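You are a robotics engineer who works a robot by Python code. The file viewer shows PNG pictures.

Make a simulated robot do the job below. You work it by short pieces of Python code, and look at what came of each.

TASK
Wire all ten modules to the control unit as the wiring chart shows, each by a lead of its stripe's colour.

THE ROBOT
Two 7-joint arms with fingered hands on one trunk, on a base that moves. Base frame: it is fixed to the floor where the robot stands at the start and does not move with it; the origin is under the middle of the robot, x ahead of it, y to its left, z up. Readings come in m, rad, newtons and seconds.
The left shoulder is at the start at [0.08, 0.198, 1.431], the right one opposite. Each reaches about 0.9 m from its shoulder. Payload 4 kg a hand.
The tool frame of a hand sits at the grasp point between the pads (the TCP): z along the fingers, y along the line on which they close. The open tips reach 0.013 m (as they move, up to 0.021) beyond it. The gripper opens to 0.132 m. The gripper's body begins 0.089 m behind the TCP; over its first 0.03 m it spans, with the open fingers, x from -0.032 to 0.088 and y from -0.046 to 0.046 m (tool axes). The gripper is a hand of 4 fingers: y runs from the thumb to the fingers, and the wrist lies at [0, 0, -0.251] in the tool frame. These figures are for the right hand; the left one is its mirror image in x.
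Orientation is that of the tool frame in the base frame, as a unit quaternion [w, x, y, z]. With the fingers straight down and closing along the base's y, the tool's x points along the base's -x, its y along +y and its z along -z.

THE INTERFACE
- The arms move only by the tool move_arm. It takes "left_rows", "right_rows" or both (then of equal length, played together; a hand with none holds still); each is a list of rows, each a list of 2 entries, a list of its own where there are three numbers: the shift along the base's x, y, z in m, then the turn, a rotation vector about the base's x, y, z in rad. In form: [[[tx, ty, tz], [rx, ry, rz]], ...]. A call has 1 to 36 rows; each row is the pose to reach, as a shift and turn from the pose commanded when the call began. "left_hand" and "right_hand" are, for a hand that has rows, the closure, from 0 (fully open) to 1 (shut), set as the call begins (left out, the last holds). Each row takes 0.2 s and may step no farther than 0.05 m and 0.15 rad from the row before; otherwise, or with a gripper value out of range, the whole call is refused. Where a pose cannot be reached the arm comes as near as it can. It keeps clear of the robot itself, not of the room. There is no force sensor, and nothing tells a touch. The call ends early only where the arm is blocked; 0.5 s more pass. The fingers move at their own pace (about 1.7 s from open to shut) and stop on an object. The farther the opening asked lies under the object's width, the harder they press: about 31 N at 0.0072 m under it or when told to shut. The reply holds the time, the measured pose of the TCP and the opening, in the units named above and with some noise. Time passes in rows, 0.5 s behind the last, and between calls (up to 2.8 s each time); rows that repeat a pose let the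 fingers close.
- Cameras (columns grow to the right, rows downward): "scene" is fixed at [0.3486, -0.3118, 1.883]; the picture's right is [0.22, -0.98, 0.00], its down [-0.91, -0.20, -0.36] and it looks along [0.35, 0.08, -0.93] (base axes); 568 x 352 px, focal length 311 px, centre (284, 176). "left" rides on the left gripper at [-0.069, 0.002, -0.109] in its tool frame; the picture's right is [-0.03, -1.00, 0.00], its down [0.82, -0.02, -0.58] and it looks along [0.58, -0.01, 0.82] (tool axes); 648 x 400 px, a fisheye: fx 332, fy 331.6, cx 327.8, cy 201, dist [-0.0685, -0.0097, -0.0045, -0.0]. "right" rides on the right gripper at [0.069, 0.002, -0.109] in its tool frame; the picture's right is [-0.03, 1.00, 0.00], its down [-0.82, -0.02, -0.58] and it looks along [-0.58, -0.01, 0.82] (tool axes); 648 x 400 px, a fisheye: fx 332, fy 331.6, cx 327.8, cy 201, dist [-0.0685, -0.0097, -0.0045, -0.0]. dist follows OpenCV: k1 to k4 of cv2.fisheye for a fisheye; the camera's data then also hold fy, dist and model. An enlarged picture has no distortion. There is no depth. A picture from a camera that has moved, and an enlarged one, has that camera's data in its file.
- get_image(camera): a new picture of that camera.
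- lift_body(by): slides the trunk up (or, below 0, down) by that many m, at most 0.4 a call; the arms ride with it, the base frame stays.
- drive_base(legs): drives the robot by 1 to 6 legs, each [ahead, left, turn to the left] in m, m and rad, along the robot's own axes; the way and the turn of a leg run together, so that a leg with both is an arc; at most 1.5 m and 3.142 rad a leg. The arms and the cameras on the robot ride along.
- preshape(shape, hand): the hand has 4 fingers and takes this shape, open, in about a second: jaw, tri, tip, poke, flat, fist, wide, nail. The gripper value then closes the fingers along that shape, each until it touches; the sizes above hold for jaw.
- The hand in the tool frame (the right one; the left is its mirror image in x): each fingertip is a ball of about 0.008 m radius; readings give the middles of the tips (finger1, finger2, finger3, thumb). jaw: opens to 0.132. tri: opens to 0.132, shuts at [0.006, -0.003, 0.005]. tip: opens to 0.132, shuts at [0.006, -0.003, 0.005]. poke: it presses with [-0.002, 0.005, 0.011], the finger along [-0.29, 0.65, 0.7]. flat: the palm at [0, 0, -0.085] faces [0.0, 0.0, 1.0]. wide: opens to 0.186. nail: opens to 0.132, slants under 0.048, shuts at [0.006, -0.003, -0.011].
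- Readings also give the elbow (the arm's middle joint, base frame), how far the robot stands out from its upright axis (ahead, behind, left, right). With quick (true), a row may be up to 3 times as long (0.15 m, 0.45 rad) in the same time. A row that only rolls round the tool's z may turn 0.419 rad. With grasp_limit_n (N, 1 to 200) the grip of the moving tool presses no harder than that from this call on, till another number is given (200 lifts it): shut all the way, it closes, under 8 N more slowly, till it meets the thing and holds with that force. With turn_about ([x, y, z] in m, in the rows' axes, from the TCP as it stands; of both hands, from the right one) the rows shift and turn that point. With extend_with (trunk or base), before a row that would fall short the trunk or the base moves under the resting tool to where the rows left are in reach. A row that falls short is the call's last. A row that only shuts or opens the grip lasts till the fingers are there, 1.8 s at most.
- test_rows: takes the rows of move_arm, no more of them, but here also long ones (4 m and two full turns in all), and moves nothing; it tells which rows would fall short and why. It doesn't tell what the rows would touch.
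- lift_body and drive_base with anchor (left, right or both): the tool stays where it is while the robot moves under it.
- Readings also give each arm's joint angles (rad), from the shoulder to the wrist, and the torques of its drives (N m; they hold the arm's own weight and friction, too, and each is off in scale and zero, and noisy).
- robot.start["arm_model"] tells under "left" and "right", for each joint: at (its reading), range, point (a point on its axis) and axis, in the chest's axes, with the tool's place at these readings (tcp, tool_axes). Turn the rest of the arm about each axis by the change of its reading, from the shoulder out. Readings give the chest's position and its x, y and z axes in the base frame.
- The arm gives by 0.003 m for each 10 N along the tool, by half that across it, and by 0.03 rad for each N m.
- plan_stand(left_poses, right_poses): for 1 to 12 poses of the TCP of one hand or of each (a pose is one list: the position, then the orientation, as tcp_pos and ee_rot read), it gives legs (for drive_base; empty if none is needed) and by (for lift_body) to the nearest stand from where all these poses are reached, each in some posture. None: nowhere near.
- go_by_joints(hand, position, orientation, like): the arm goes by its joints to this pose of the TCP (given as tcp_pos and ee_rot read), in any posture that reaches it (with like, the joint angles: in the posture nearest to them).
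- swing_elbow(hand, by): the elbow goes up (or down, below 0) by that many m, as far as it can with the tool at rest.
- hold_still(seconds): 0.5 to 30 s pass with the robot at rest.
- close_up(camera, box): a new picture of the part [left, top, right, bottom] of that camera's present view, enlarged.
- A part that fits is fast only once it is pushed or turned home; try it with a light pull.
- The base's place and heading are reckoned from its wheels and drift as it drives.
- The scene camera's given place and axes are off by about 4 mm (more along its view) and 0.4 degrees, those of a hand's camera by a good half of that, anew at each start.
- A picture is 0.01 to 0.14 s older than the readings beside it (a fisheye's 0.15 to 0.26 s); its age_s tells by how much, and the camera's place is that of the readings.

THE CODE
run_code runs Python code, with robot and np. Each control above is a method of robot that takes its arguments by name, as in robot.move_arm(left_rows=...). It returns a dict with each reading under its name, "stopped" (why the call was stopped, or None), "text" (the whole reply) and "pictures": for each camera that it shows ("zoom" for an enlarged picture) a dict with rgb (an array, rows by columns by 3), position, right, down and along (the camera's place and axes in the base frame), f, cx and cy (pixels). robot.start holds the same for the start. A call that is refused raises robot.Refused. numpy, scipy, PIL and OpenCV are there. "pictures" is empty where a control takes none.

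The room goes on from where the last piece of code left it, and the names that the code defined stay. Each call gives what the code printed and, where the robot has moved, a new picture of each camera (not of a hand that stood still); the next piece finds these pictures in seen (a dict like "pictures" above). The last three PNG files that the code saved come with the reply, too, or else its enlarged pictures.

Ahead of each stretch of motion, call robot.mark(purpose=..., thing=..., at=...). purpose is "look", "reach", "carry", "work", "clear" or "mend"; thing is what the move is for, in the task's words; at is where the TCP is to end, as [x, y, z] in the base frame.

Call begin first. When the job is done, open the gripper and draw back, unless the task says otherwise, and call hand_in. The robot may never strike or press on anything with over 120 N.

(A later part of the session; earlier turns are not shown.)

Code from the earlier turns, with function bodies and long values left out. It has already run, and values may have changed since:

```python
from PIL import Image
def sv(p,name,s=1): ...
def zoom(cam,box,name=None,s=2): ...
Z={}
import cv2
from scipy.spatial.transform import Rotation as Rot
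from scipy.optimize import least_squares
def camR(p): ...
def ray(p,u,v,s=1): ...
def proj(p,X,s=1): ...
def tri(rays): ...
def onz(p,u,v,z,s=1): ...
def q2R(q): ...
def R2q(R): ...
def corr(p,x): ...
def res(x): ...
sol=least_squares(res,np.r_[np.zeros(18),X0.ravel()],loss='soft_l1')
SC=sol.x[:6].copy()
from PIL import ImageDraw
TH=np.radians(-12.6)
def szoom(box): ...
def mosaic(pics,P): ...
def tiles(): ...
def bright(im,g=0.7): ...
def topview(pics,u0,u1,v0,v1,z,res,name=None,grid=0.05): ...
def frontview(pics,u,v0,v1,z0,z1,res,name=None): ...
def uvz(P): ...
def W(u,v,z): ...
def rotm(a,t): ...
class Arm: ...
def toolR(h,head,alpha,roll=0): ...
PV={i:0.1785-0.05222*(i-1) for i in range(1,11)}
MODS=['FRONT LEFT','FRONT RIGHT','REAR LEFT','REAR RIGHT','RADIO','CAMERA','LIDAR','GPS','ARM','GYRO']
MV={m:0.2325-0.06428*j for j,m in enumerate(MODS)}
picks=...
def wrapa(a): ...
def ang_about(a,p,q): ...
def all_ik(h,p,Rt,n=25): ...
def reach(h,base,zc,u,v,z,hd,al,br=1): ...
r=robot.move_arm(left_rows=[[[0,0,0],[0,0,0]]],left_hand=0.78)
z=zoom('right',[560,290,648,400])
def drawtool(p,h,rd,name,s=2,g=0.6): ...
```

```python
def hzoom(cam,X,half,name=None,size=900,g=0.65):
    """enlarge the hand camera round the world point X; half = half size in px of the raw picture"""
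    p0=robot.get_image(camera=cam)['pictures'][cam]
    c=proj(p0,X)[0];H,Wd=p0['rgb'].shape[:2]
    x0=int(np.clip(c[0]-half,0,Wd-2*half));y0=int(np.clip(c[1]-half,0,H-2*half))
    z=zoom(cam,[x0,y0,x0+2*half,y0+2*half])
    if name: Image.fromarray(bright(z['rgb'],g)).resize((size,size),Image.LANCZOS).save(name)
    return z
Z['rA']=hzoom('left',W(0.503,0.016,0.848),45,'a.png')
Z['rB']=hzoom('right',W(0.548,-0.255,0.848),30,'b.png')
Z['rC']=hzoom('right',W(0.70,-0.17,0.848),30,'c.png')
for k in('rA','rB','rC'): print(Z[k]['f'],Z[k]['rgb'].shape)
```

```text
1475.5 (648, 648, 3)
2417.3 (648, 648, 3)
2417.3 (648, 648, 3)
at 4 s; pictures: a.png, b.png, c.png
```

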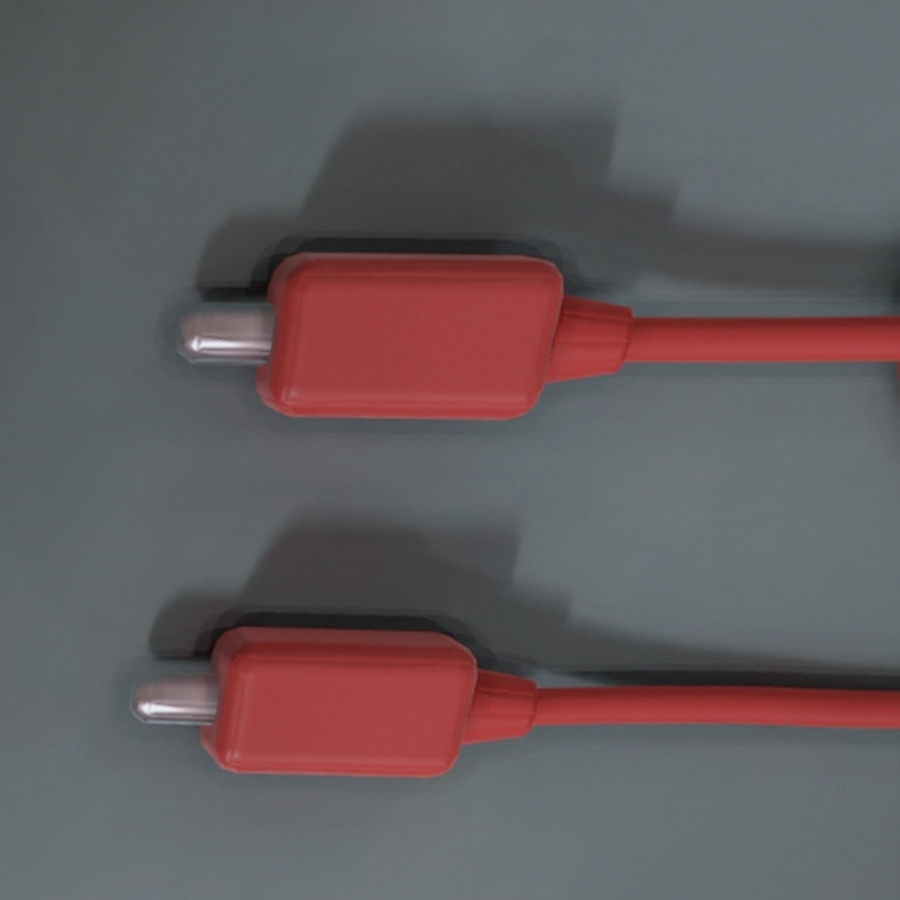

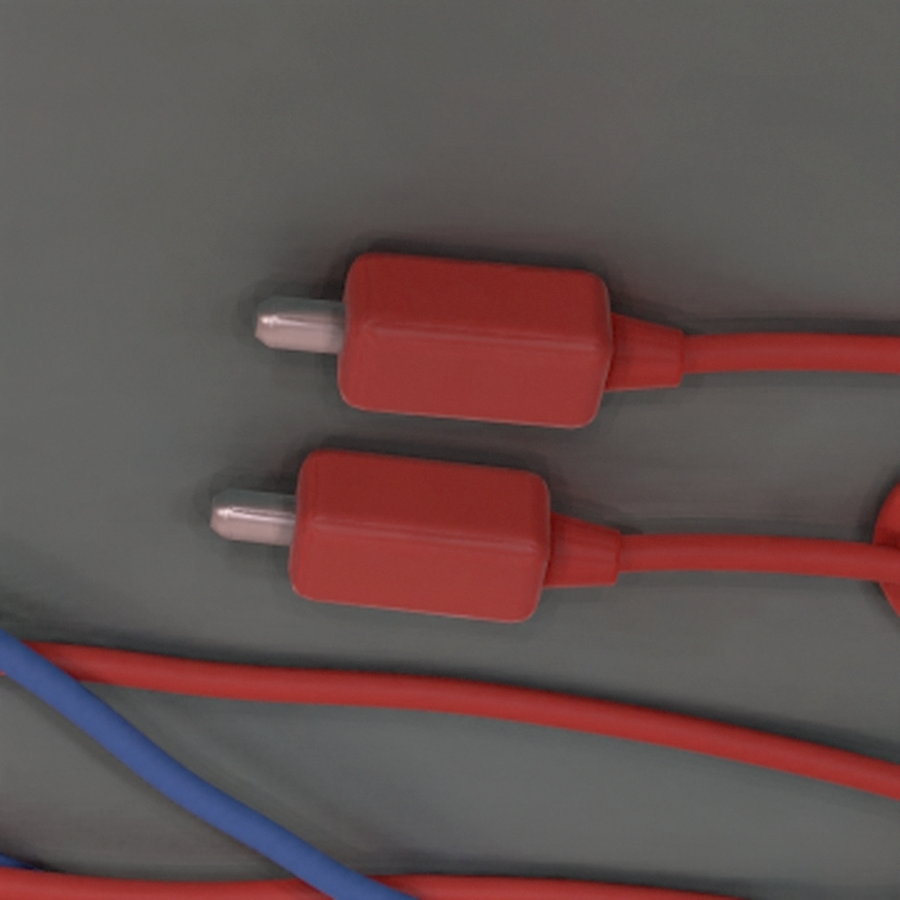

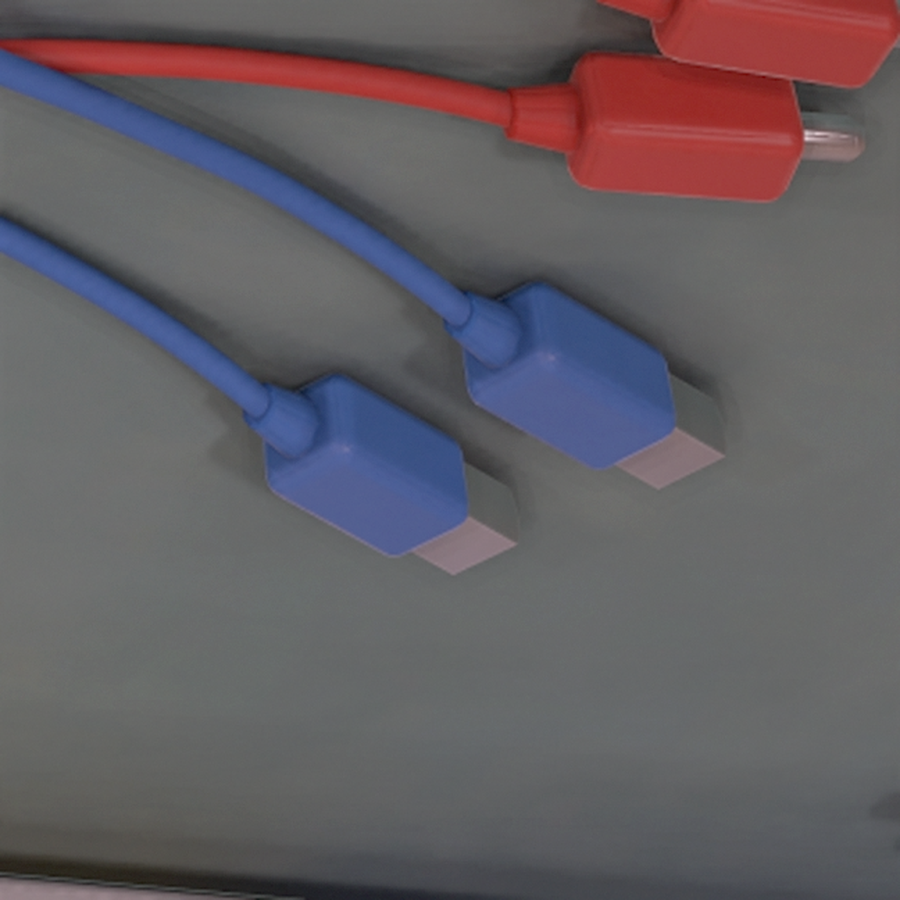

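```python
from scipy.spatial import ConvexHull
from scipy.ndimage import map_coordinates,gaussian_filter
import itertools
def chroma(rgb,col):
    a=rgb.astype(np.float32);R,G,B=a[...,0],a[...,1],a[...,2];s=R+G+B+30
    if col=='R': return (R-2*G+B*0.5+0.25*R)/s*1.0
    if col=='B': return (B-R)/s*2.0
    if col=='Y': return ((R+G)/2-B)/s*2.0
SG=np.array(list(itertools.product((-1,1),repeat=3)),float)
ED=np.array([(i,j) for i in range(8) for j in range(i) if np.abs(SG[i]-SG[j]).sum()==2])
def fib(n):
    i=np.arange(n)+.5;z=1-2*i/n;a=np.pi*(1+5**.5)*i;return np.c_[np.sqrt(1-z*z)*np.cos(a),np.sqrt(1-z*z)*np.sin(a),z]
SPH=fib(150)
def inner(d): return SG*(np.array([d['L'],d['W'],d['H']])/2-d['r'])-[d['L']/2,0,0]
def body_pts(d): return (inner(d)[:,None]+d['r']*SPH[None]).reshape(-1,3)
def hull2(uv):
    h=ConvexHull(uv);return uv[h.vertices]
def outline(uv,n):
    P=hull2(uv);Q=np.roll(P,-1,0);l=np.linalg.norm(Q-P,axis=1);c=np.r_[0,np.cumsum(l)]
    s=(np.arange(n)+.5)/n*c[-1];i=np.searchsorted(c,s)-1;t=(Q-P)[i]/l[i,None]
    return P[i]+t*(s-c[i])[:,None],np.c_[t[:,1],-t[:,0]]
def rays(p,uv):
    d=np.c_[(uv[:,0]-p['cx'])/p['f'],(uv[:,1]-p['cy'])/p['f'],np.ones(len(uv))];d/=np.linalg.norm(d,axis=1)[:,None]
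    return d@camR(p).T
def raybox(o,D,V):
    a=V[ED[:,0]]-o;b=V[ED[:,1]]-V[ED[:,0]]
    ap=a[None]-D[:,None]*(D@a.T)[...,None];bp=b[None]-D[:,None]*(D@b.T)[...,None]
    t=np.clip(-(ap*bp).sum(-1)/np.maximum((bp*bp).sum(-1),1e-14),0,1)
    return np.linalg.norm(ap+t[...,None]*bp,axis=-1).min(1)
def find_edges(p,ch,pts,nrm,rng,mind=0.12):
    s=np.arange(-rng-4,rng+4.01,0.5);X=pts[:,None]+nrm[:,None]*s[None,:,None]
    v=map_coordinates(ch,[X[...,1]-.5,X[...,0]-.5],order=1,mode='nearest')
    g=v[:,:-8]-v[:,8:];sm=s[4:-4]
    gw=g*(1-0.3*np.abs(sm)/max(rng,1))
    i=gw.argmax(1);ok=(g[np.arange(len(i)),i]>mind)&(i>1)&(i<len(sm)-2)
    off=np.zeros(len(i))
    for k in np.where(ok)[0]:
        lo=max(i[k]-4,0);w=np.clip(g[k,lo:i[k]+5]-0.5*g[k,i[k]],0,None);off[k]=(w*sm[lo:i[k]+5]).sum()/w.sum()
    H,Wd=ch.shape;E=pts+nrm*off[:,None];ok&=(E[:,0]>3)&(E[:,0]<Wd-3)&(E[:,1]>3)&(E[:,1]<H-3)
    return E[ok]
def plugR(hd,pitch=0,roll=0): return Rot.from_euler('ZYX',[hd,-pitch,roll]).as_matrix()
def body_edges(p,col,d,t,R,rng_mm):
    key='ch'+col
    if key not in p: p[key]=gaussian_filter(chroma(p['rgb'],col),0.8)
    pts,n=outline(proj(p,t+body_pts(d)@R.T),140)
    pxmm=p['f']/((t-p['position'])@np.array(p['along']))/1000
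    return rays(p,find_edges(p,p[key],pts,n,max(2,rng_mm*pxmm)))
def body_res(p,D,d,t,R): return raybox(np.array(p['position']),D,t+inner(d)@R.T)-d['r']
DIM={'R':dict(L=.028,W=.015,H=.015,r=.002),'B':dict(L=.028,W=.018,H=.015,r=.002),'Y':dict(L=.028,W=.017,H=.015,r=.002)}
CL=sol.x[6:12].copy();CR=sol.x[12:18].copy()
def fitdims(col,items):
    # items: (pic,u,v,heading deg) body centre; each instance has its own x,y,heading; z fixed
    d=dict(DIM[col]);x=[d['L'],d['W'],d['H'],d['r']]
    for p,u,v,hd in items:
        h=TH+np.radians(hd);c=W(u,v,0)+0.014*np.array([np.cos(h),np.sin(h),0]);x+=[c[0],c[1],h]
    x=np.array(x)
    def un(x):
        d=dict(L=x[0],W=x[1],H=x[2],r=x[3]);return d,[(np.array([a,b,0.848]),plugR(c)) for a,b,c in x[4:].reshape(-1,3)]
    for rng in(4,3,2,1,0.6,0.5):
        d,ps=un(x);Ds=[body_edges(it[0],col,d,t,R,rng) for it,(t,R) in zip(items,ps)]
        def f(x):
            d,ps=un(x);return np.concatenate([body_res(it[0],D,d,t,R) for it,D,(t,R) in zip(items,Ds,ps)]+[[(x[3]-0.002)*(1 if rng>1 else 0.01)]])*1000
        s=least_squares(f,x,loss='cauchy',f_scale=rng/5,x_scale=np.r_[[.001]*4,[.001,.001,.05]*len(items)]);x=s.x
    print(col,x[:4]*1000,'med res mm',np.median(np.abs(s.fun)),[len(D) for D in Ds]);return un(x)
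rA=corr(Z['rA'],CL);rB=corr(Z['rB'],CR);rC=corr(Z['rC'],CR)
fr=fitdims('R',[(rA,0.52,0.02,103),(rA,0.485,0.012,101),(rB,0.563,-0.255,-88),(rB,0.532,-0.255,-88)])
bL=corr(zoom('left',[300,0,390,60]),CL)
yL=corr(Z['l2'],CL);yL1=corr(zoom('left',[400,0,520,40]),CL);yR=corr(hzoom('right',W(0.745,-0.278,0.848),30),CR)
sB=szoom([290,190,385,249]);sB2=szoom([185,165,280,224])
fb=fitdims('B',[(rC,0.712,-0.178,55),(rC,0.685,-0.157,57),(sB,0.712,-0.178,55),(sB,0.685,-0.157,57),(sB2,0.617,0.147,177),(sB2,0.617,0.106,173)])
fy=fitdims('Y',[(yL,0.586,0.031,-174),(yL,0.59,-0.003,-174),(yR,0.738,-0.263,25),(yR,0.752,-0.293,23),(sB,0.738,-0.263,25),(sB,0.752,-0.293,23)])
```

```text
R [27.1565 13.4813 10.6208  0.1764] med res mm 0.030209755397813835 [111, 114, 124, 123]
B [26.623  15.493  11.0669  0.2021] med res mm 0.05370492770238839 [120, 122, 129, 128, 129, 128]
Y [27.5676 15.6676 11.4803  0.2439] med res mm 0.06785079411993536 [130, 129, 110, 110, 131, 130]
at 4 s; pictures: 051_zoom.png, 052_zoom.png, 053_zoom.png
```

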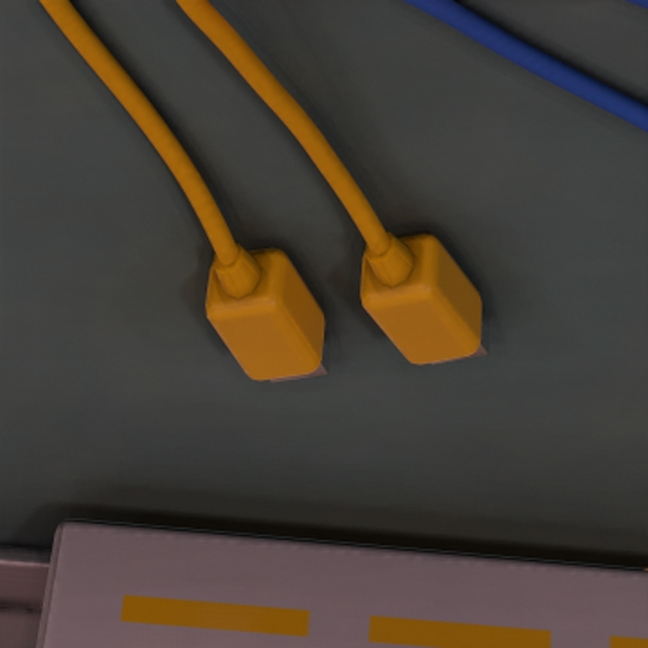

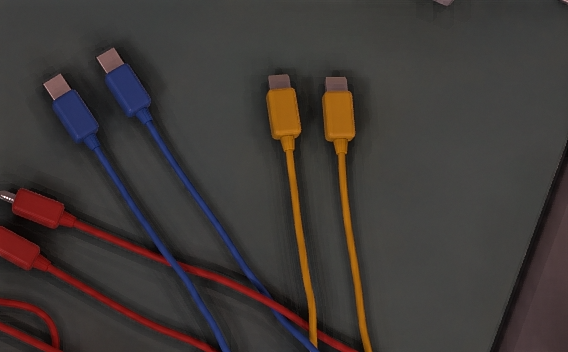

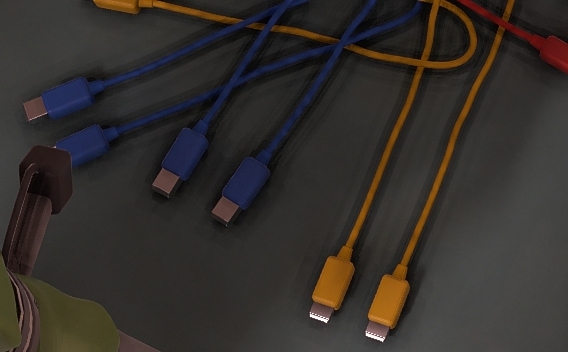

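```python
def fitdims(col,items,r0=0.0022):
    d=dict(DIM[col]);x=[d['L'],d['W'],0.013,r0]
    for p,u,v,hd in items:
        h=TH+np.radians(hd);c=W(u,v,0)+0.014*np.array([np.cos(h),np.sin(h),0]);x+=[c[0],c[1],h]
    x=np.array(x)
    def un(x,fr=True):
        d=dict(L=x[0],W=x[1],H=x[2],r=x[3] if fr else r0);return d,[(np.array([a,b,0.848]),plugR(c)) for a,b,c in x[4:].reshape(-1,3)]
    for rng in(4,3,2,1.5,1,0.6,0.5,0.5):
        d,ps=un(x);Ds=[body_edges(it[0],col,d,t,R,rng) for it,(t,R) in zip(items,ps)]
        def f(x):
            d,ps=un(x,rng<0.55);return np.concatenate([body_res(it[0],D,d,t,R) for it,D,(t,R) in zip(items,Ds,ps)]+[[(x[3]-r0)*0.1]])*1000
        s=least_squares(f,x,loss='cauchy',f_scale=rng/5,x_scale=np.r_[[.001]*4,[.001,.001,.05]*len(items)]);x=s.x
    print(col,x[:4]*1000,'med res mm',np.median(np.abs(s.fun)),[len(D) for D in Ds]);return un(x)
iR=[(rA,0.52,0.02,103),(rA,0.485,0.012,101),(rB,0.563,-0.255,-88),(rB,0.532,-0.255,-88)]
iB=[(rC,0.712,-0.178,55),(rC,0.685,-0.157,57),(sB,0.712,-0.178,55),(sB,0.685,-0.157,57),(sB2,0.617,0.147,177),(sB2,0.617,0.106,173)]
iY=[(yR,0.738,-0.263,25),(yR,0.752,-0.293,23),(yL,0.586,0.031,-174),(yL,0.59,-0.003,-174),(sB,0.738,-0.263,25),(sB,0.752,-0.293,23)]
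fr=fitdims('R',iR);fb=fitdims('B',iB);fy=fitdims('Y',iY)
def crop(p,X,half_m,size=500,polys=(),g=0.65):
    c=proj(p,X)[0];hp=half_m*p['f']/((X-p['position'])@np.array(p['along']));s=size/(2*hp)
    M=np.array([[s,0,size/2-s*c[0]+0.5*s-0.5],[0,s,size/2-s*c[1]+0.5*s-0.5]])
    im=cv2.warpAffine(bright(p['rgb'],g),M,(size,size),flags=cv2.INTER_CUBIC)
    for P,colr,hull in polys:
        uv=(proj(p,P)-c)*s+size/2-0.5
        if hull: uv=hull2(uv)
        cv2.polylines(im,[np.round(uv*16).astype(np.int32)],True,colr,1,cv2.LINE_AA,4)
    return im
ims=[]
for (d,ps),its in((fr,iR),(fb,iB),(fy,iY)):
    for k in(0,2):
        t,R=ps[k];ims.append(crop(its[k][0],t-0.012*R[:,0],0.03,500,[(t+body_pts(d)@R.T,(0,255,0),True)]))
Image.fromarray(np.vstack([np.hstack(ims[0::2]),np.hstack(ims[1::2])])).save('a.png')
```

```text
R [27.7181 13.8957 12.5457  2.7135] med res mm 0.037267342677877076 [119, 122, 132, 131]
B [27.5711 15.7571 12.6125  2.8169] med res mm 0.05332231738356839 [128, 128, 128, 128, 130, 129]
Y [28.4672 16.5502 12.9256  3.6397] med res mm 0.055286749676114036 [131, 130, 131, 134, 130, 130]
at 4 s; pictures: a.png
```

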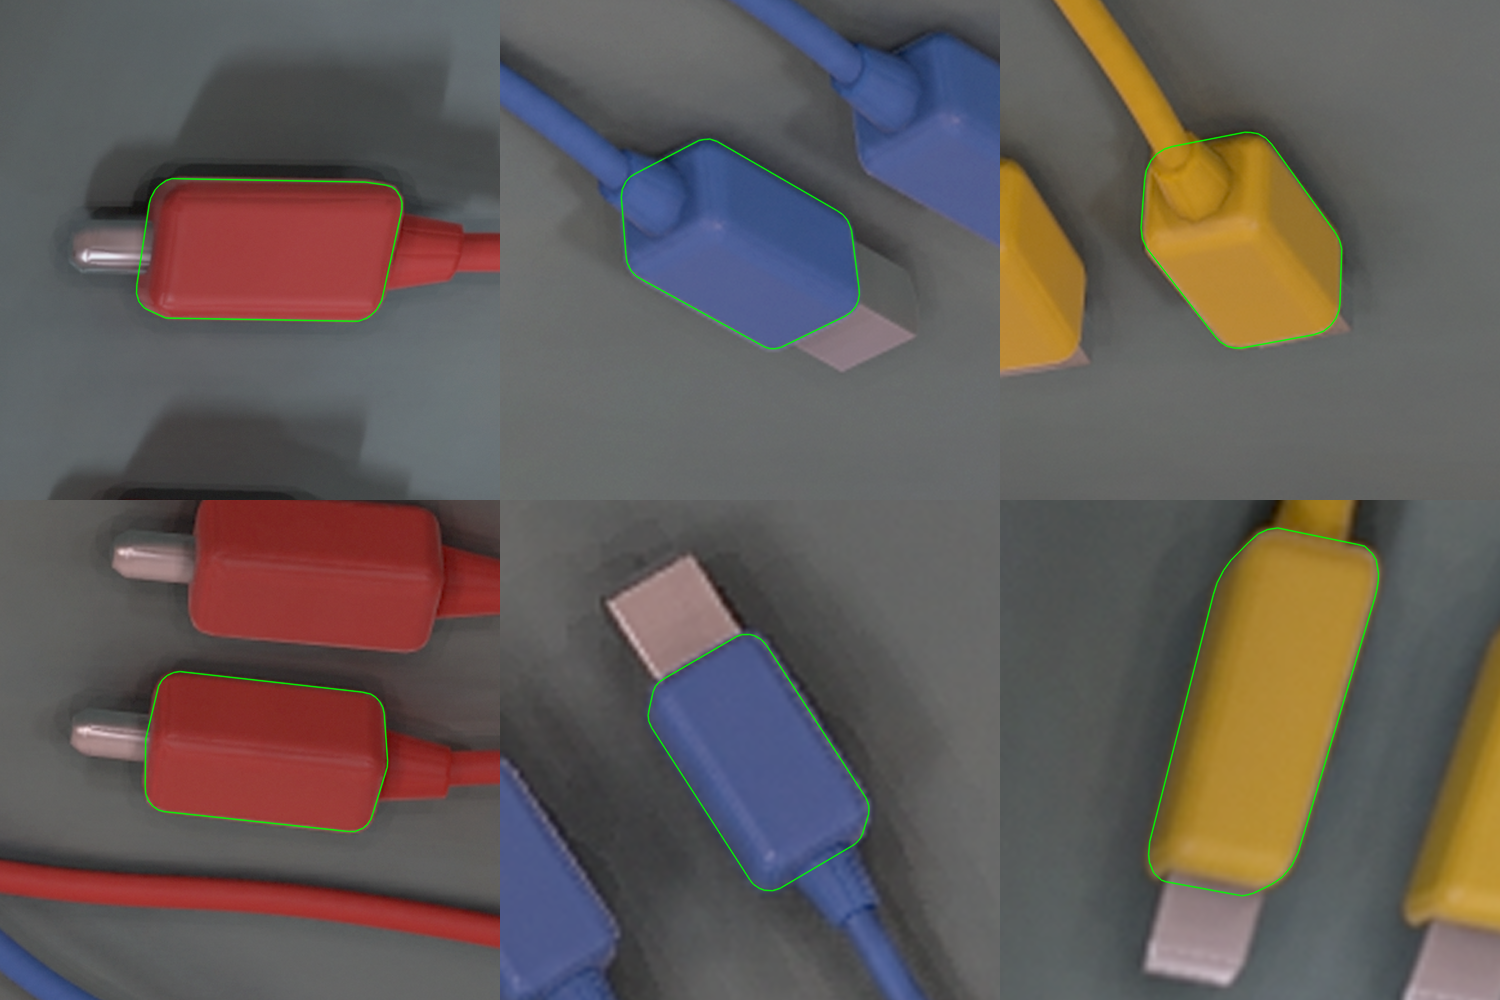

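```python
z=zoom('left',[500,300,648,400]);print({k:v for k,v in z.items() if k!='rgb'})
Rr=q2R(r['right_ee_rot']);tr=np.array(r['right_tcp_pos'])
pl=robot.get_image(camera='left')['pictures']['left']
for x in([-0.045,0,-0.12],[0,0,0],[0,0,-0.089]):
    X=tr+Rr@np.array(x);print(x,proj(pl,X),proj(z,X),np.degrees(np.arccos((X-pl['position'])@pl['along']/np.linalg.norm(X-pl['position']))))
drawtool(z,'right',r,'a.png',s=2,g=0.5)
```

```text
{'position': array([ 0.5276, -0.0162,  1.0963]), 'right': array([ 0.025 , -0.9997, -0.0014]), 'down': array([-0.8151, -0.0212,  0.579 ]), 'along': array([-0.5788, -0.0133, -0.8154]), 'f': 361.6, 'cx': -127.6, 'cy': -127.6, 'age_s': 0.223}
[-0.045, 0, -0.12] [[642.3028 370.4051]] [[922.2585 438.5823]] 73.13617568391847
[0, 0, 0] [[606.5852 325.9761]] [[391.1552 105.2323]] 57.54657120901371
[0, 0, -0.089] [[620.6969 374.8978]] [[608.9574 310.234 ]] 67.12088803488138
at 4 s; pictures: a.png
```

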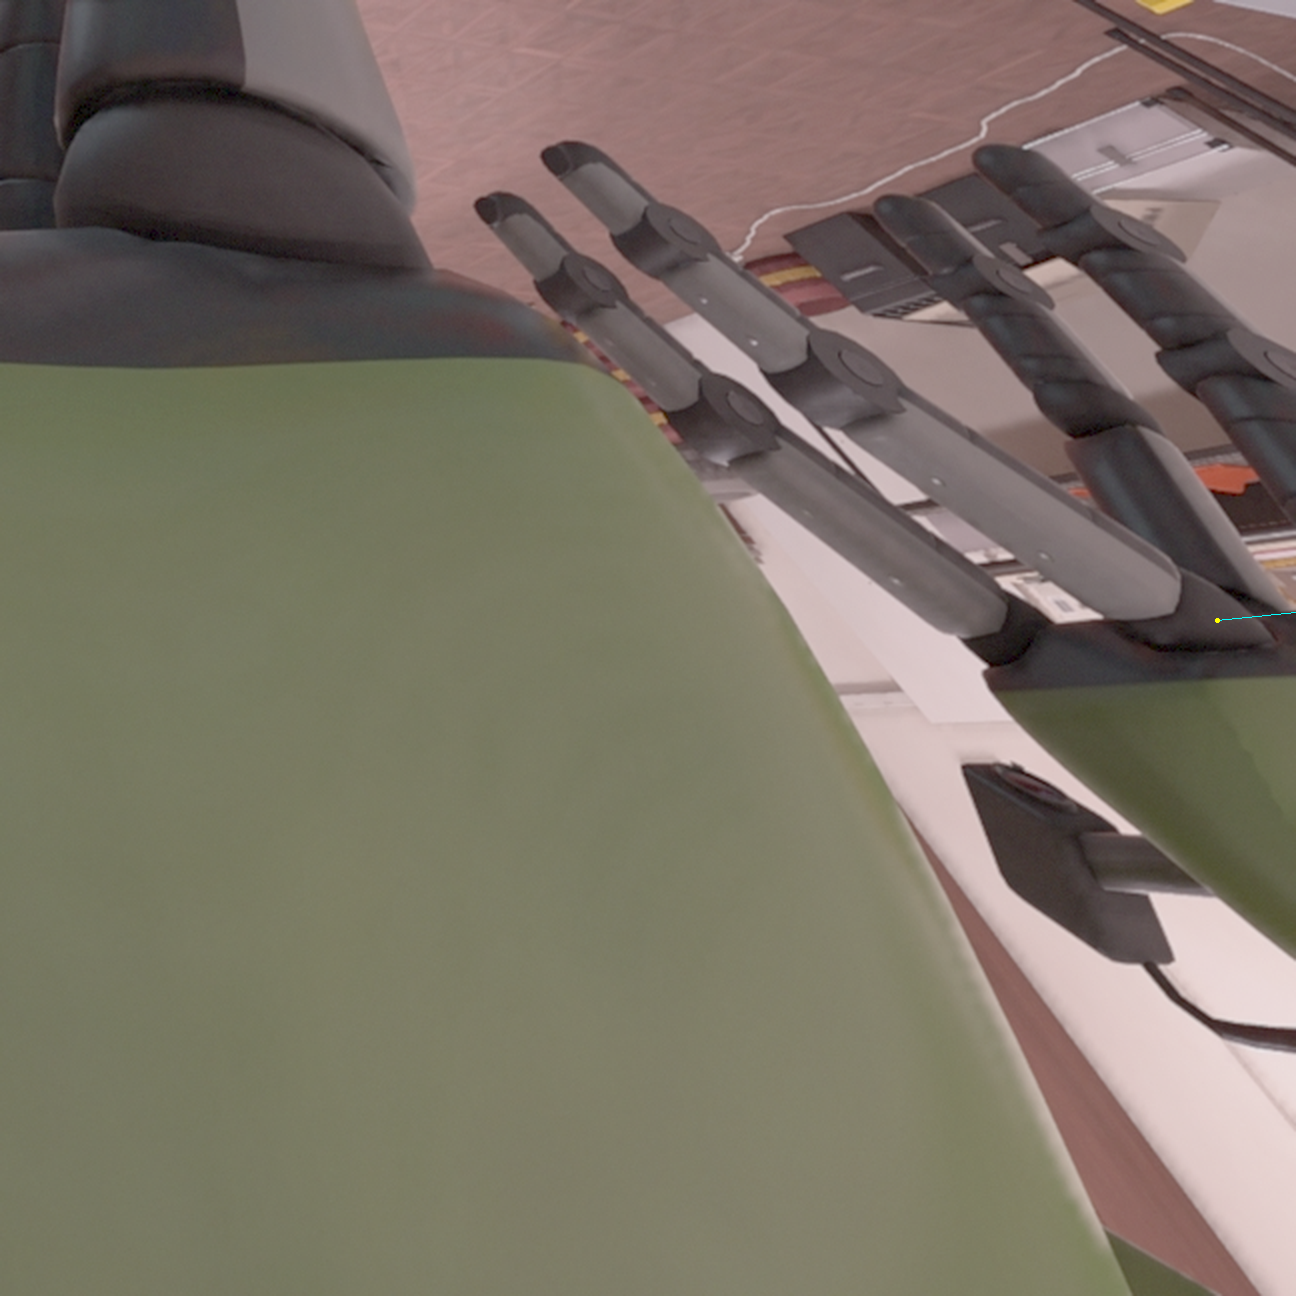

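```python
sc=corr(robot.get_image(camera='scene')['pictures']['scene'],SC)
def sview(u,v,half,name,z=0.846,res=None,grid=0.05):
    c=proj(sc,W(u,v,z))[0];hp=max(30,half*311/1.1*1.3)
    p=szoom([int(c[0]-hp*1.61),int(c[1]-hp),int(c[0]+hp*1.61),int(c[1]+hp)])
    return topview([p],u-half,u+half,v-half,v+half,z,res or 2*half/1000,name,grid)
sview(0.745,0.09,0.1,'a.png');
z=corr(hzoom('right',W(0.6,-0.335,0.846),42,'b.png',1000),CR)
z=corr(hzoom('right',W(0.545,-0.12,0.846),55,'c.png',1000),CR)
```

```text
at 4 s; pictures: a.png, b.png, c.png
```

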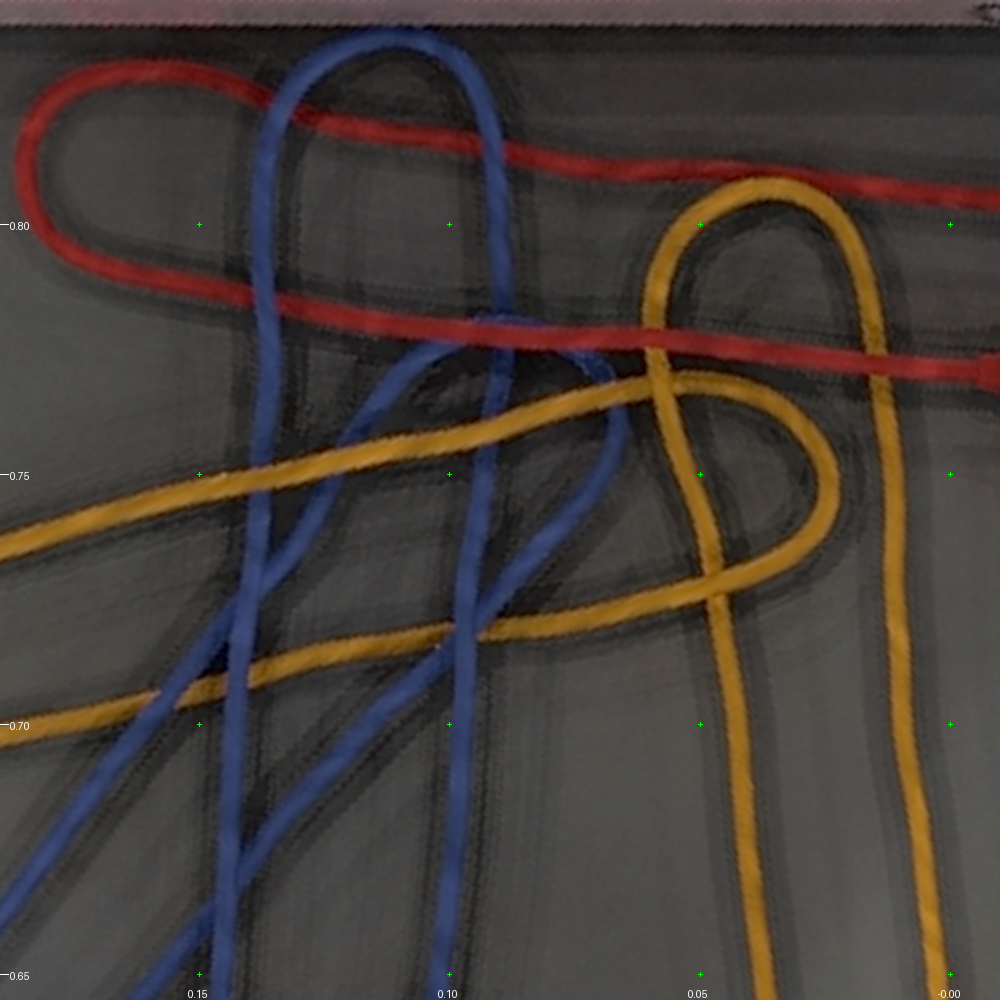

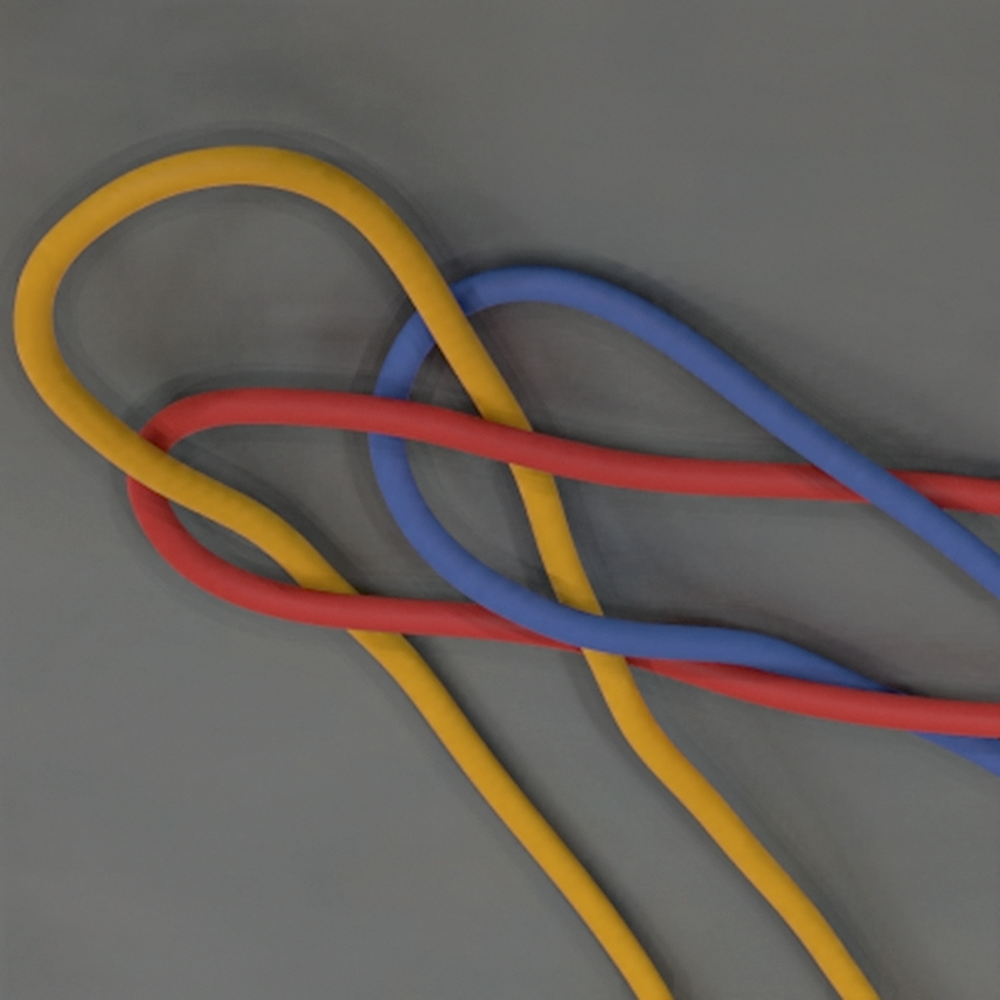

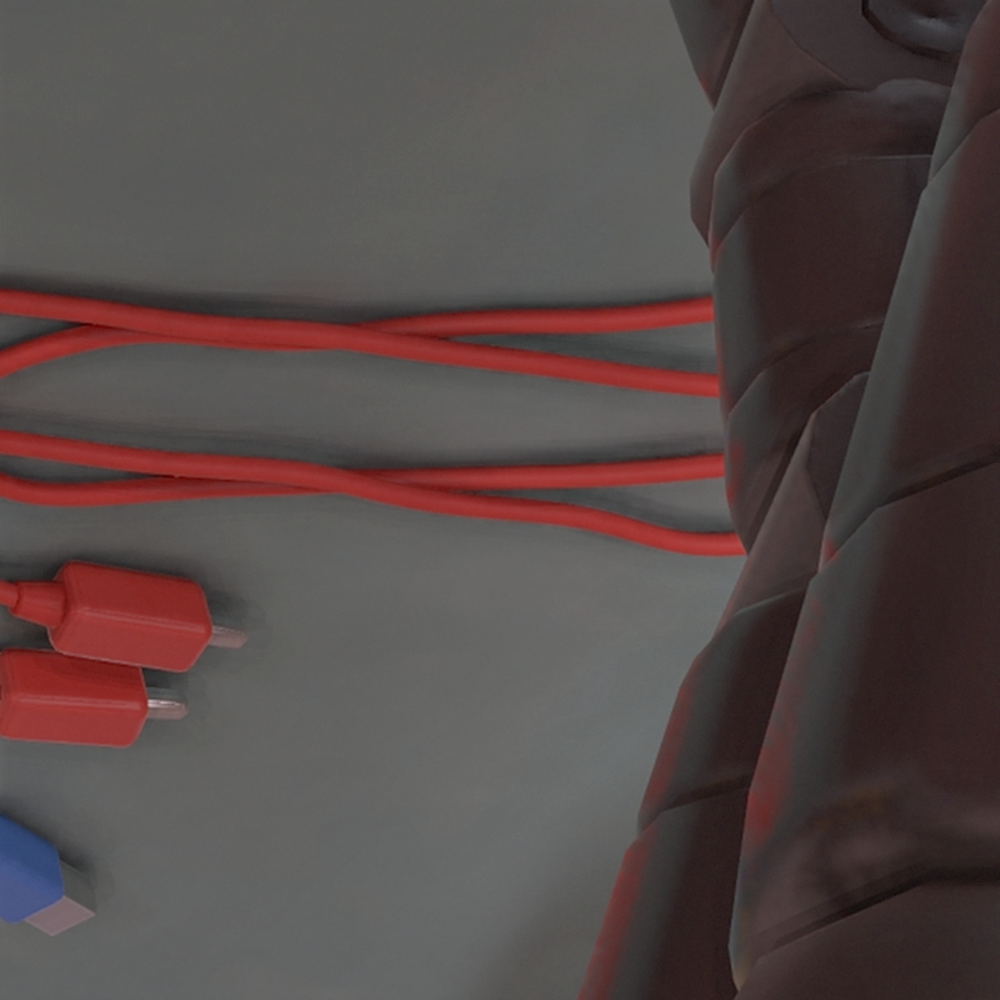

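```python
z=zoom('left',[190,70,460,270]);zl=z
Rl=q2R(r['left_ee_rot']);tl=np.array(r['left_tcp_pos'])
def toolplane(p,R,t,x,y0,y1,z0,z1,res):
    ys=np.arange(y0,y1,res)+res/2;zs=np.arange(z0,z1,res)+res/2
    P=t+x*R[:,0]+ys[None,:,None]*R[:,1]+zs[:,None,None]*R[:,2]
    im=bright(mosaic([p],P),0.5).copy()
    for y in np.arange(np.ceil(y0*100)/100,y1,0.01):
        for zz in np.arange(np.ceil(z0*100)/100,z1,0.01):
            cv2.circle(im,(int((y-y0)/res),int((zz-z0)/res)),2,(0,255,0) if abs(y)>1e-6 and abs(zz)>1e-6 else (255,255,0),-1)
    return im
a=toolplane(z,Rl,tl,-0.018,-0.075,0.075,-0.05,0.025,0.00012);b=toolplane(z,Rl,tl,-0.028,-0.075,0.075,-0.05,0.025,0.00012)
for f in(r['left_fingertips'][0],r['left_fingertips'][3]): cv2.circle(a,(int((f[1]+0.075)/0.00012),int((f[2]+0.05)/0.00012)),int(0.008/0.00012),(0,255,255),1)
Image.fromarray(np.vstack([a,b])).save('a.png')
```

```text
at 4 s; pictures: a.png
```

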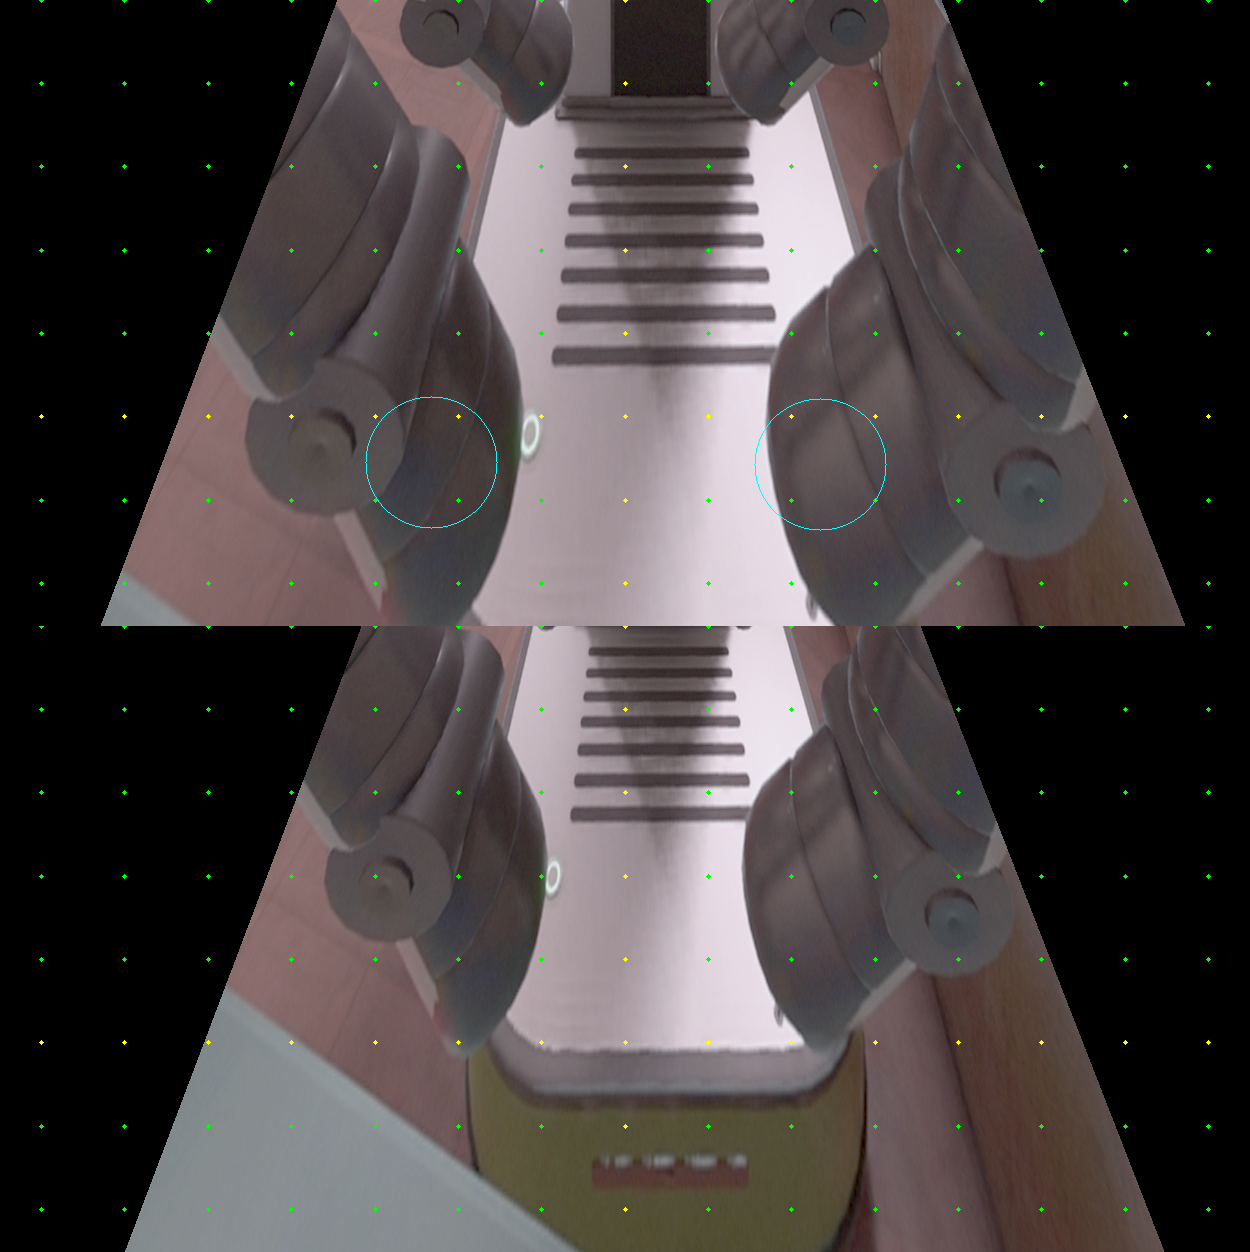

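```python
def reach2(h,base,zc,u,v,z,hd,al=3):
    a=np.radians(hd);return reach(h,base,zc,u-0.018*np.cos(a),v-0.018*np.sin(a),z+0.006,hd,al)
for base,zc in(((0.20,-0.056),1.43),((0.24,-0.056),1.43),((0.24,-0.056),1.39),((0.28,-0.056),1.43)):
    print(base,zc)
    for h in('left','right'):
        print(' ',h,'ports',[i for i in PV if reach2(h,base,zc,0.822,PV[i],0.8855,0) is not None],'mods',[j+1 for j,m in enumerate(MODS) if reach2(h,base,zc,0.822,MV[m],0.991,0) is not None])
        print('    no:',[k for k,(u,v,hd) in picks.items() if reach2(h,base,zc,u,v,0.848,hd) is None])
for h in('left','right'):
    for k,(u,v,hd) in picks.items():
        x=reach2(h,(0.24,-0.056),1.43,u,v,0.848,hd)
        if x and k[-1]=='a': print(h,k,hd,np.round(x[1],2))
    for i in(1,4,7,10):
        x=reach2(h,(0.24,-0.056),1.43,0.822,PV[i],0.8855,0)
        if x: print(h,i,np.round(x[1],2))
```

```text
(0.2, -0.056) 1.43
  left ports [1, 2, 3, 4, 5, 6] mods [1, 2, 3, 4, 5, 6, 7]
    no: ['Y3a', 'Y3b']
  right ports [5, 6, 7, 8, 9, 10] mods [4, 5, 6, 7, 8, 9, 10]
    no: ['R1a', 'Y1a', 'Y1b', 'B1a']
(0.24, -0.056) 1.43
  left ports [1, 2, 3, 4, 5, 6, 7, 8] mods [1, 2, 3, 4, 5, 6, 7, 8]
    no: ['Y3a', 'Y3b']
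  right ports [3, 4, 5, 6, 7, 8, 9, 10] mods [3, 4, 5, 6, 7, 8, 9, 10]
    no: ['R1a', 'Y1a', 'Y1b', 'B1a']
(0.24, -0.056) 1.39
  left ports [1, 2, 3, 4, 5, 6, 7, 8] mods [1, 2, 3, 4, 5, 6, 7, 8]
    no: ['Y3b']
  right ports [3, 4, 5, 6, 7, 8, 9, 10] mods [3, 4, 5, 6, 7, 8, 9, 10]
    no: ['R1a', 'R1b', 'Y1a', 'Y1b']
(0.28, -0.056) 1.43
  left ports [1, 2, 3, 4, 5, 6, 7, 8, 9] mods [1, 2, 3, 4, 5, 6, 7, 8, 9]
    no: ['Y3b']
  right ports [2, 3, 4, 5, 6, 7, 8, 9, 10] mods [2, 3, 4, 5, 6, 7, 8, 9, 10]
    no: ['Y1a', 'Y1b']
left R1a -93 [-0.3   0.64 -0.19  1.05  2.63  1.8  -0.32]
left Y1a 101 [0.17 0.18 0.07 1.41 2.4  2.05 2.47]
left B1a 140 [ 0.2  -0.69  1.57  0.42  2.63  1.59 -2.93]
left B2a 177 [ 0.01 -0.08  0.07  1.72  2.35  2.22 -2.42]
left Y2a -174 [-0.35 -0.11  0.07  1.76  2.38  2.21 -1.9 ]
left R2a 103 [-0.63 -0.96  1.39  0.95  2.58  1.71 -2.8 ]
left R3a -88 [-0.98  0.35 -0.1   1.4   2.53  1.95  0.38]
left R4a 93 [-0.82  0.02  1.04  0.27  2.62  1.64 -2.75]
left B3a 55 [-0.74  0.61 -0.1   0.99  2.52  1.82  2.71]
left 1 [ 0.08  0.42 -0.01  1.31  2.46  2.04  0.81]
left 4 [-0.25  0.46 -0.01  1.23  2.47  2.    1.16]
left 7 [-0.53  0.75 -0.1   0.86  2.57  1.77  1.56]
right B2a 177 [-0.88  0.68 -0.19  0.99  2.61  1.83 -1.22]
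right Y2a -174 [-0.77  0.22 -0.01  1.46  2.45  2.12 -1.64]
right R2a 103 [-0.86 -0.06 -0.01  1.8   2.47  2.1  -0.08]
right R3a -88 [-0.12 -0.33  0.07  1.96  2.36  2.12  2.49]
right R4a 93 [-0.2  -0.07 -0.01  1.81  2.46  2.13 -0.59]
right B3a 55 [-0.13  0.11 -0.01  1.6   2.49  2.05  0.05]
right Y3a 25 [ 0.06  0.15 -0.01  1.55  2.49  2.02  0.4 ]
right 4 [-0.53  0.75 -0.1   0.87  2.57  1.77  1.55]
right 7 [-0.24  0.46 -0.01  1.23  2.47  2.    1.15]
right 10 [ 0.08  0.42 -0.01  1.3   2.47  2.03  0.81]
at 4 s; pictures: none, as the robot has not moved
```

```python
za=szoom([345,275,460,346]);sv(za,'a.png',1.5)
zb=corr(zoom('right',[0,70,210,260]),CR);Image.fromarray(bright(zb['rgb'],0.7)).save('b.png')
```

```text
at 4 s; pictures: a.png, b.png
```

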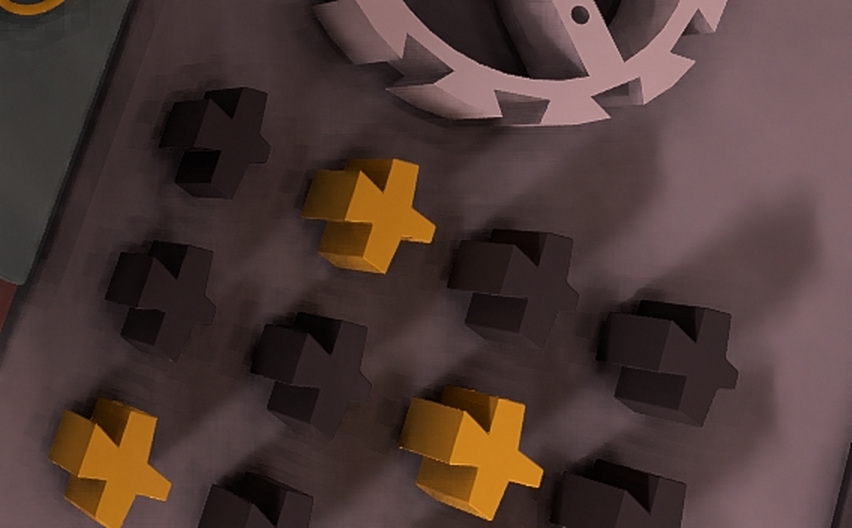

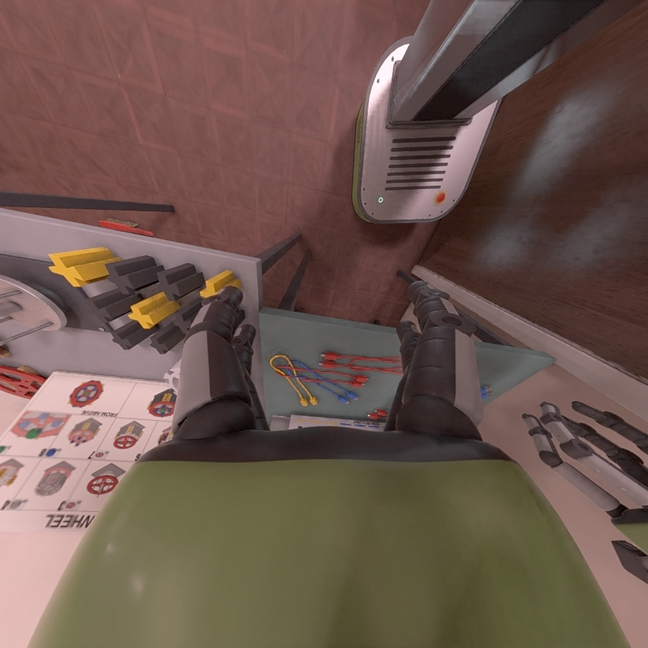

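```python
X,e=tri([ray(za,128,470,1.5),ray(zb,207,291)]);print(uvz(X),e)
assert X[2]<0.935
th=TH;dp=W(0.25,-0.056,0)[:2]-np.array([-0.0027,-0.002])
V=np.array([[np.sin(th)/th,-(1-np.cos(th))/th],[(1-np.cos(th))/th,np.sin(th)/th]])
al=np.linalg.solve(V,dp);print(al)
robot.mark(purpose='reach',thing='leads (stand in front of the rack)',at=[float(x) for x in W(0.485,-0.43,0.987)])
r=robot.drive_base(legs=[[float(al[0]),float(al[1]),float(th)]]);print(r['text'])
```

```text
[ 0.3993 -0.474   0.8792] [0.0046, 0.0046]
[ 0.2453 -0.081 ]
time: 7.8
left_tcp_pos: [0.6796, -0.2302, 0.9875]
left_ee_rot: [-0.002, 0.11, 0.994, 0.001]
left_width: 0.0292
left_shape: tip
left_fingertips: [[-0.0175, 0.0234, 0.0057], [0.018, 0.0232, 0.0052], [0.0174, -0.0228, 0.0052], [-0.0177, -0.0232, 0.0055]]
left_joint angles: [-0.52, 0.035, 0.648, 1.299, 2.063, 2.616, -2.128]
left_joint torques: [-0.26, 11.01, 12.32, 4.88, -0.27, 0.08, 0.07]
left_elbow: [0.4586, -0.0303, 1.1511]
right_tcp_pos: [0.4133, -0.5348, 0.986]
right_ee_rot: [-0.002, 0.112, 0.994, 0.001]
right_width: 0.132
right_shape: jaw
right_fingertips: [[0.0171, 0.0739, 0.0053], [-0.0182, 0.0738, 0.0049], [-0.0178, -0.0749, 0.0056], [0.0184, -0.0746, 0.0043]]
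right_joint angles: [0.764, -0.632, 0.817, 1.859, 1.909, 2.794, -0.426]
right_joint torques: [1.36, 2.57, 8.68, 7.07, 0.11, -0.04, -0.01]
right_elbow: [0.2518, -0.2918, 1.1351]
trunk travel left (down, up): [-0.836, 0.004]
robot x, y, heading: [0.2319, -0.1111, -0.221]
stands out: [0.554, 0.275, 0.289, 0.458]
chest position: [0.2385, -0.1123, 1.4273]
chest axes: [[0.9753, -0.2208, -0.0022], [0.2208, 0.9753, 0.0012], [0.0019, -0.0016, 1.0]]
at 8 s; pictures: scene, right, left
```

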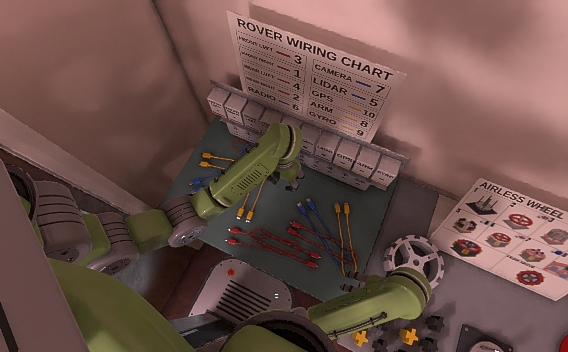

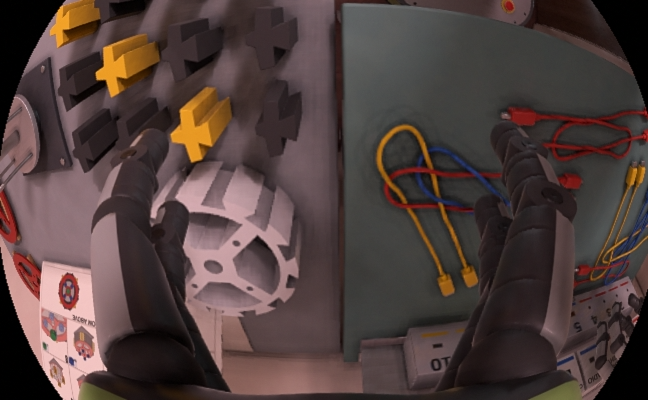

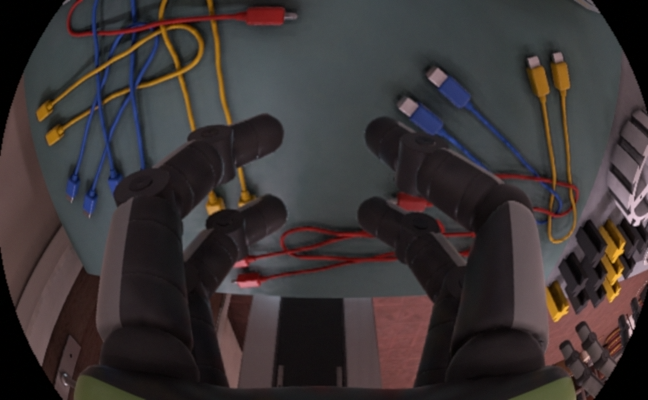

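```python
Rl=q2R(r['left_ee_rot']);tl=np.array(r['left_tcp_pos'])
z=zoom('right',[570,290,648,400]);zbox=corr(z,CR);print(z['f'],z['cx'],z['cy'],proj(z,tl+Rl@np.array([0.04,0,-0.12])))
drawtool(zbox,'left',r,'a.png',s=2,g=0.5)
z=szoom([245,135,340,194]);drawtool(z,'left',r,'b.png',s=2,g=0.6)
```

```text
365.2 -135.2 -135.2 [[1026.0094  451.3326]]
at 8 s; pictures: a.png, b.png
```

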